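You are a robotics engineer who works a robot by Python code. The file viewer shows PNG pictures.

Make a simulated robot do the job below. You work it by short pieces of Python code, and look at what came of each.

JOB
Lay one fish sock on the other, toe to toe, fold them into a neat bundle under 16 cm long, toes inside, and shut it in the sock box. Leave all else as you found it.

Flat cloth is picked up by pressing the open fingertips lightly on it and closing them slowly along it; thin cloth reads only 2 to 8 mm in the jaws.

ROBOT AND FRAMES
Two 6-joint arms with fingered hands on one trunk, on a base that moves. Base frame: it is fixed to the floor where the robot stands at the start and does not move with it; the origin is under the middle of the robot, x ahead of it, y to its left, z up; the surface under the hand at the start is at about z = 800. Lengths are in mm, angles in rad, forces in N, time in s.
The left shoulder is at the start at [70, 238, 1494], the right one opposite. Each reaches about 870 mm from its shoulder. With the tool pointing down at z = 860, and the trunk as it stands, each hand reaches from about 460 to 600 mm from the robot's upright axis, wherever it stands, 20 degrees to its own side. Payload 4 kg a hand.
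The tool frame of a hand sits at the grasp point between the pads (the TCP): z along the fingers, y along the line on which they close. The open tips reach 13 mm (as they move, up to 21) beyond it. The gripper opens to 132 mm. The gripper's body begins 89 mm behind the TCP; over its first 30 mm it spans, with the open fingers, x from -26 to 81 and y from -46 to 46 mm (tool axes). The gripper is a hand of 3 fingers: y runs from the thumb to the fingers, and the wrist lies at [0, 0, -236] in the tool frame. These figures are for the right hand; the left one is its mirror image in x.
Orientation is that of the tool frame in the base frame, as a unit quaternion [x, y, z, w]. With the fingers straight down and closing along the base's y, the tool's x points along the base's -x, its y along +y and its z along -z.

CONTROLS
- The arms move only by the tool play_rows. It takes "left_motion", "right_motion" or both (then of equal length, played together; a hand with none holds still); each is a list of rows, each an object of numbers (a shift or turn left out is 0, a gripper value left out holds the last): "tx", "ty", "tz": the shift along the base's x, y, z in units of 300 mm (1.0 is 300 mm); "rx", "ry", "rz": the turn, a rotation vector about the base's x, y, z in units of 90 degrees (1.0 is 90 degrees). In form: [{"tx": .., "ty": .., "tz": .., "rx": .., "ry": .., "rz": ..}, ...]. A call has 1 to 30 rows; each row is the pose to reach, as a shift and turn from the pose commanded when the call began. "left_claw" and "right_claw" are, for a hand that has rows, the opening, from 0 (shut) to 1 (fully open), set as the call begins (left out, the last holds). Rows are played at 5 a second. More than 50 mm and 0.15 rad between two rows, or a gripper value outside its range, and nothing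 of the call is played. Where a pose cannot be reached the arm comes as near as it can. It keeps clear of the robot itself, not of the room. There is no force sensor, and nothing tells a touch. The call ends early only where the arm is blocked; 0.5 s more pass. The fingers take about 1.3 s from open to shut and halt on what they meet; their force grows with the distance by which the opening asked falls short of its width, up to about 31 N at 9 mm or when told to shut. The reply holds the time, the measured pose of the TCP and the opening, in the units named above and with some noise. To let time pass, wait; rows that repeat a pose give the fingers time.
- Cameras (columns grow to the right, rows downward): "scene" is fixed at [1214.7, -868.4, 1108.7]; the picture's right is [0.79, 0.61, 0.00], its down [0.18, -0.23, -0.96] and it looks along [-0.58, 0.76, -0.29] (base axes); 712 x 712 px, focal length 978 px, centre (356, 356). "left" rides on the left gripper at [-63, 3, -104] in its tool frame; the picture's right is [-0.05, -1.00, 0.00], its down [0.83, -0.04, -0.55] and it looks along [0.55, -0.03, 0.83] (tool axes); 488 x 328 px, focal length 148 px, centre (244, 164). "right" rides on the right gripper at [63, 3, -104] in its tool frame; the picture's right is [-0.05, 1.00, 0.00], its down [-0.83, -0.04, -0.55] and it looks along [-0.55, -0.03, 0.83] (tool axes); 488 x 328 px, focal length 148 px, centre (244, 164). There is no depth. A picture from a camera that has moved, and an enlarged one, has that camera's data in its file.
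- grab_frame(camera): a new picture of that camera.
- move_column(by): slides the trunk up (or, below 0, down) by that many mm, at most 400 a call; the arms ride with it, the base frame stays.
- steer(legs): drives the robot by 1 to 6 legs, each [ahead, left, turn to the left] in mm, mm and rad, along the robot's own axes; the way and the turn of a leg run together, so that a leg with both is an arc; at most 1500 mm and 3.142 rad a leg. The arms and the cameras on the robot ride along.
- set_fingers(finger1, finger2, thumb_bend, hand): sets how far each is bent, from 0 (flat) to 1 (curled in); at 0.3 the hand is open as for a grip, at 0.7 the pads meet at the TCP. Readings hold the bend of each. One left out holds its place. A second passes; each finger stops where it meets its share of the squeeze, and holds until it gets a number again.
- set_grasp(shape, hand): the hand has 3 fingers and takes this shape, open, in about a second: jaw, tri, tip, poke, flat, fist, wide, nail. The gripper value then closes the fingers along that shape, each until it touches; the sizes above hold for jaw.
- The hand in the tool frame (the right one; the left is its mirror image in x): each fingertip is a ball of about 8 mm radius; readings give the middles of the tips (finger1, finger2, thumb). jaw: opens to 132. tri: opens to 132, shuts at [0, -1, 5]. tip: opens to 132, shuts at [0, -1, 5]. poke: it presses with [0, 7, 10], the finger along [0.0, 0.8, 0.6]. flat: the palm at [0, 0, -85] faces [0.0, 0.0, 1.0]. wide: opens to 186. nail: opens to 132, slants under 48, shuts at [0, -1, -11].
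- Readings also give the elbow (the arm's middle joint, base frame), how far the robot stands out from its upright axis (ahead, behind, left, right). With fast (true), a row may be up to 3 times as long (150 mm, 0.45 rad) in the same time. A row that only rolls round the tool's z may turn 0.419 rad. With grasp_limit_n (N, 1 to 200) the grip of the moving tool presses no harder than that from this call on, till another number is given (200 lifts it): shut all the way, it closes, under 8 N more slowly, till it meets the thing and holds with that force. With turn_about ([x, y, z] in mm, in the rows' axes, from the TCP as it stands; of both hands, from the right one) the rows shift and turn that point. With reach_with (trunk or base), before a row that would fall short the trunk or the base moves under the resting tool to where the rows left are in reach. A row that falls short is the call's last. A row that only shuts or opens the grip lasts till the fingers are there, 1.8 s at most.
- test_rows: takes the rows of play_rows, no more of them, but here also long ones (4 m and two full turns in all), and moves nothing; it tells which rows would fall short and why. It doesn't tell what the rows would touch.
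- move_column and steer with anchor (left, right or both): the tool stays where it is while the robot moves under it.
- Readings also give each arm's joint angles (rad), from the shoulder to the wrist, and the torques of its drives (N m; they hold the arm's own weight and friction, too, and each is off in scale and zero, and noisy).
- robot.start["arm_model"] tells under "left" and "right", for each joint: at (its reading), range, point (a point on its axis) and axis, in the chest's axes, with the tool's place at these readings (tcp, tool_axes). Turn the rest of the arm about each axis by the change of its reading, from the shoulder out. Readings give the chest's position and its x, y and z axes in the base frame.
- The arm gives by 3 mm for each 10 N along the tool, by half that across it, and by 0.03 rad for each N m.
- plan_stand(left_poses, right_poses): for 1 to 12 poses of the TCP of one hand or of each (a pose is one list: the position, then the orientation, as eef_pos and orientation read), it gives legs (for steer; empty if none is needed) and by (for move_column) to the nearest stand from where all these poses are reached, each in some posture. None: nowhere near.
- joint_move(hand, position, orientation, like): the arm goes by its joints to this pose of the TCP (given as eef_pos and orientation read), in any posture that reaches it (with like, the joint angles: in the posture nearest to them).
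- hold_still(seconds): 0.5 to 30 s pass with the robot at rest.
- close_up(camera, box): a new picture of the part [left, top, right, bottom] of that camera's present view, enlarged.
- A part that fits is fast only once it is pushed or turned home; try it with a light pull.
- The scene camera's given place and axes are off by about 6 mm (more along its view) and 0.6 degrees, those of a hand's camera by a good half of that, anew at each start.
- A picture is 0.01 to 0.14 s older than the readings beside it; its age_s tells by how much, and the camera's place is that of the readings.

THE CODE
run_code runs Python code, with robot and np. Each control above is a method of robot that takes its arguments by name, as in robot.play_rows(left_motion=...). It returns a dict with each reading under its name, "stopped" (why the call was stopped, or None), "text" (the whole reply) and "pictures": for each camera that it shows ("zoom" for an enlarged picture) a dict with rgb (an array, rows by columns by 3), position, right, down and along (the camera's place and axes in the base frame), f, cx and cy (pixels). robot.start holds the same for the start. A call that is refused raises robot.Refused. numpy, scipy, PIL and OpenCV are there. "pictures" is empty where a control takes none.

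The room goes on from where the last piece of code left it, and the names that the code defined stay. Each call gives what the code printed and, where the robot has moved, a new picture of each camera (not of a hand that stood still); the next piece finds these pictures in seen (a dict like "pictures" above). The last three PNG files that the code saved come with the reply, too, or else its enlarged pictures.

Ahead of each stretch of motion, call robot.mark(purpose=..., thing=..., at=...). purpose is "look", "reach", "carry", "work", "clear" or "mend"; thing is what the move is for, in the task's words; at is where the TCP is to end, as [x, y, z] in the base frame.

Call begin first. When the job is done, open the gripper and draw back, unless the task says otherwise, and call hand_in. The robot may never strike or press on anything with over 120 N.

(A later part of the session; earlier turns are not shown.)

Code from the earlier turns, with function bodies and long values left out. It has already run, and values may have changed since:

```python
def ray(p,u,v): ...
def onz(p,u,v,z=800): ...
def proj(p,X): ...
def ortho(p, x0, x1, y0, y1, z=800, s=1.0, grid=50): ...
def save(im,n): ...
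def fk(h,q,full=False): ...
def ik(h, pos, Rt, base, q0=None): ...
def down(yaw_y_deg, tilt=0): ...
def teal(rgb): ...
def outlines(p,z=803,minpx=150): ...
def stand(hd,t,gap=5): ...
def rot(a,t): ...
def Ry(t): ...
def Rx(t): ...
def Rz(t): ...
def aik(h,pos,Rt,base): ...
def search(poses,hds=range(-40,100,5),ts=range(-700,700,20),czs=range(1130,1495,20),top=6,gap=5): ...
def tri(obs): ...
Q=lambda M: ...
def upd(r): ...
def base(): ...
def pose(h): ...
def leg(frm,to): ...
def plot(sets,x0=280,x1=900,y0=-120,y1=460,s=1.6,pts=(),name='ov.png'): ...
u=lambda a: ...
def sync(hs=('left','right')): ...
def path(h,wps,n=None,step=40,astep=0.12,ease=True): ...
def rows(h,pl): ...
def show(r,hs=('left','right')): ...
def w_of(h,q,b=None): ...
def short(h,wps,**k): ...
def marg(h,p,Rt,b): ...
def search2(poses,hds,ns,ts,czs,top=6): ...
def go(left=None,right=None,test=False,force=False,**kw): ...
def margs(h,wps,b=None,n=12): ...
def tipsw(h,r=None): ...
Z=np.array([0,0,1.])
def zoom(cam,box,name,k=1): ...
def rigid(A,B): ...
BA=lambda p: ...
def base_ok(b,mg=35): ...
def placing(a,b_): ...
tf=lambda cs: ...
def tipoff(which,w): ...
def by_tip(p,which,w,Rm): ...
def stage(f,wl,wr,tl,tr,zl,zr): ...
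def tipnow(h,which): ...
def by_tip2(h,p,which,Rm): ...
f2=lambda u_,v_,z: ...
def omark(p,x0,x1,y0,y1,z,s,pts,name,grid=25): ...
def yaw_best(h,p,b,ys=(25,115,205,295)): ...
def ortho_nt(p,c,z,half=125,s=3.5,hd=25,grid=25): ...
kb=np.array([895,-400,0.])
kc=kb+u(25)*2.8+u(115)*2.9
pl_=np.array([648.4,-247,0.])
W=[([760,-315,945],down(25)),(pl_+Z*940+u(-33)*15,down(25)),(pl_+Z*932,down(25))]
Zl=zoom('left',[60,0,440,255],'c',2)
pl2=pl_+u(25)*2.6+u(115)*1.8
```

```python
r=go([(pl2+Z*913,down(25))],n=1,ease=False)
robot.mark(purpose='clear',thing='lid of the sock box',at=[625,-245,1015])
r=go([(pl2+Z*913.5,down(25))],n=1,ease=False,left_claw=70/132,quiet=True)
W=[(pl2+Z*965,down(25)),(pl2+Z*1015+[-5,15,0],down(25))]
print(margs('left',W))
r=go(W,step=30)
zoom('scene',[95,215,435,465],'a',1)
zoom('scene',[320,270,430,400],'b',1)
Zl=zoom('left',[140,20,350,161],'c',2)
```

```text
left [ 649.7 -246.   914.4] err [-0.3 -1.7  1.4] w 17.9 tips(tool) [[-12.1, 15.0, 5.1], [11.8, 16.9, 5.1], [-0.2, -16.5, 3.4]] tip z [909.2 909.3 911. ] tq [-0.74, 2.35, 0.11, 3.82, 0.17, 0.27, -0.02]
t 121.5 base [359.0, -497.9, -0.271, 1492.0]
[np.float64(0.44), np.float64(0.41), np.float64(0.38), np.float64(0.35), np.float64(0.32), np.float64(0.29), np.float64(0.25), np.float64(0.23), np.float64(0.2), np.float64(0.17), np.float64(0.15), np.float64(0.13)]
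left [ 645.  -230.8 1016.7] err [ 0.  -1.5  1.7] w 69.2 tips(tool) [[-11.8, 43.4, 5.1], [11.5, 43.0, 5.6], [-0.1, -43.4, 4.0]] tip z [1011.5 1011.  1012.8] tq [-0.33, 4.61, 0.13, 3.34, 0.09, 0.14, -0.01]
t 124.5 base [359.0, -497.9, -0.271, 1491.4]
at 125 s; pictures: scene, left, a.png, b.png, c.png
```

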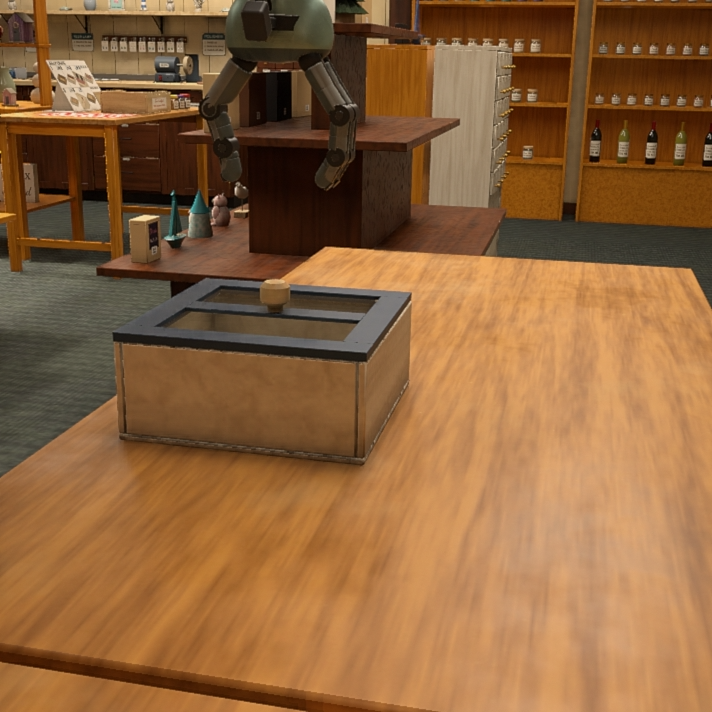

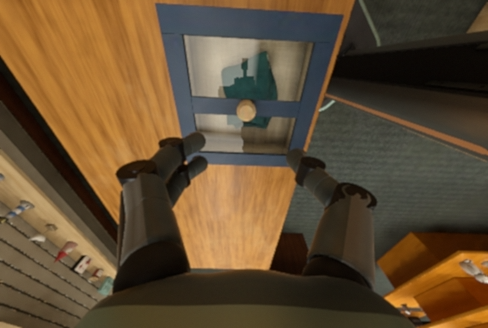

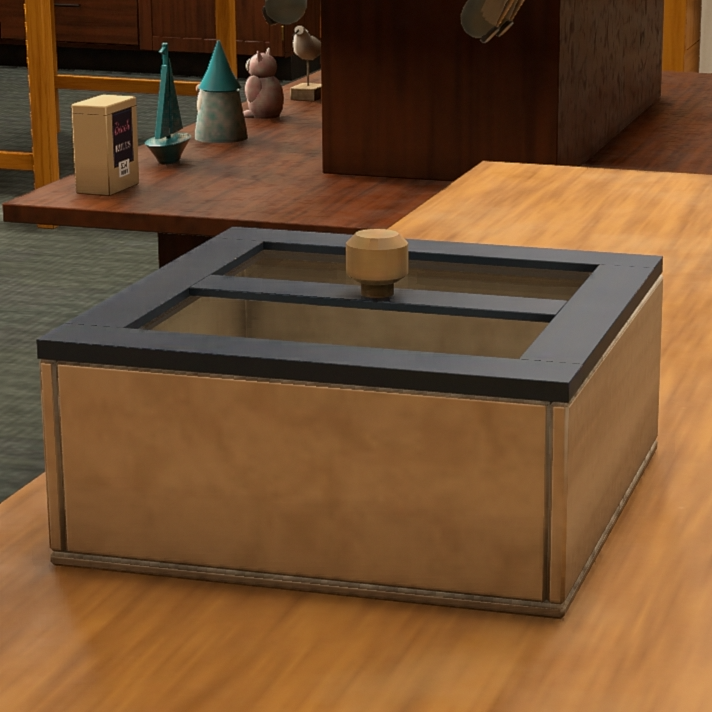

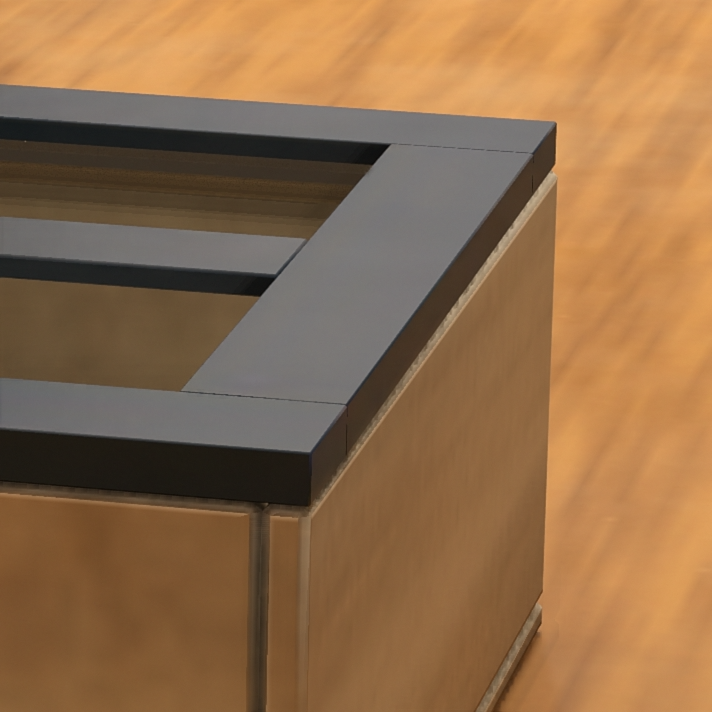

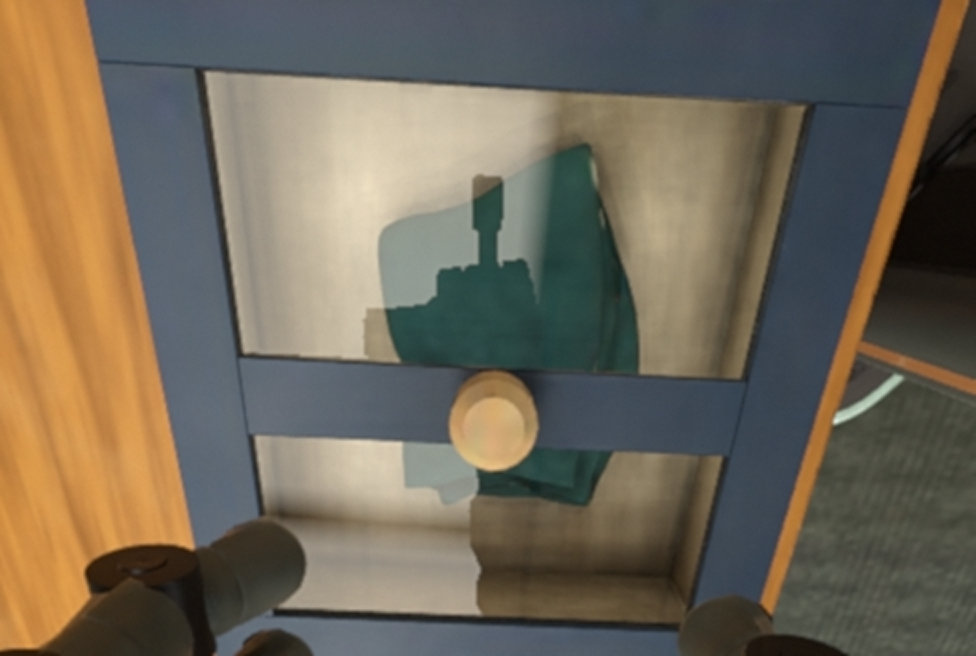

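```python
W=[([610,-120,1030],down(25))]
print(margs('left',W))
robot.mark(purpose='clear',thing='sock box',at=[610,-120,1030])
r=go(W,step=36,left_claw=1.0)
```

```text
[np.float64(0.13), np.float64(0.13), -1, -1, -1, -1, -1, -1, -1, -1, -1, -1]
Traceback (most recent call last):
  File "code76", line 5, in <module>
    r=go(W,step=36,left_claw=1.0)
  File "code21", line 7, in go
    if 'would fall short' in t and not force: raise RuntimeError(t)
                                              ^^^^^^^^^^^^^^^^^^^^^
RuntimeError: left hand would fall short: row 1, 2, 3, 4 (row 1: the arm can't take that pose from this posture; short by 7.0 mm and 0.0 rad; no clear posture reaches the last pose from here; it does with the base -141.0 mm ahead and 141.0 to the left; it does with the tool turned by [0.175, 0.489, 0.0] rad about the base axes; with reach_with the robot looks for a place from which the rows are in reach)
left fingertips at the last pose, as now bent (base frame): [[653.0, -114.0, 1026.0], [643.0, -92.0, 1026.0], [569.0, -140.0, 1027.0]]
at 125 s; pictures: scene
```

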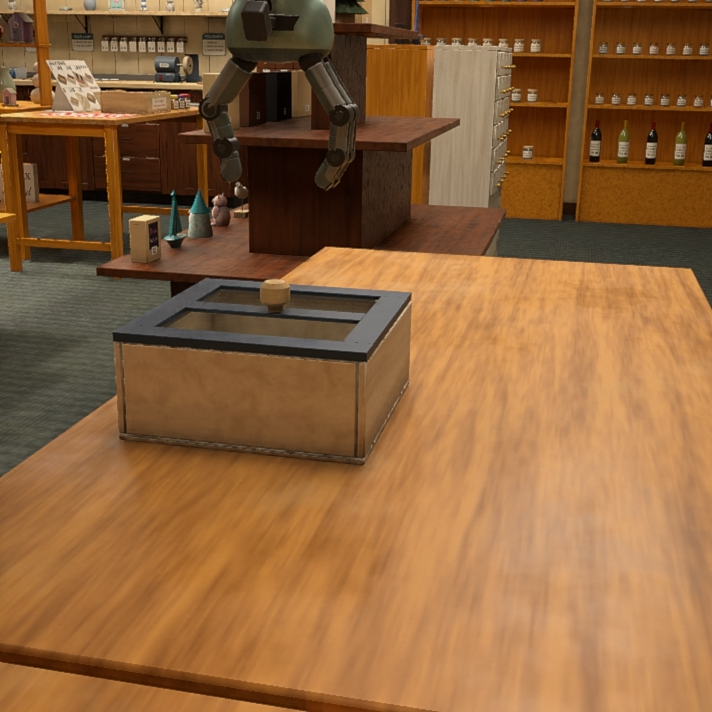

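Request:
hand_in()

```text
Handed in.
```

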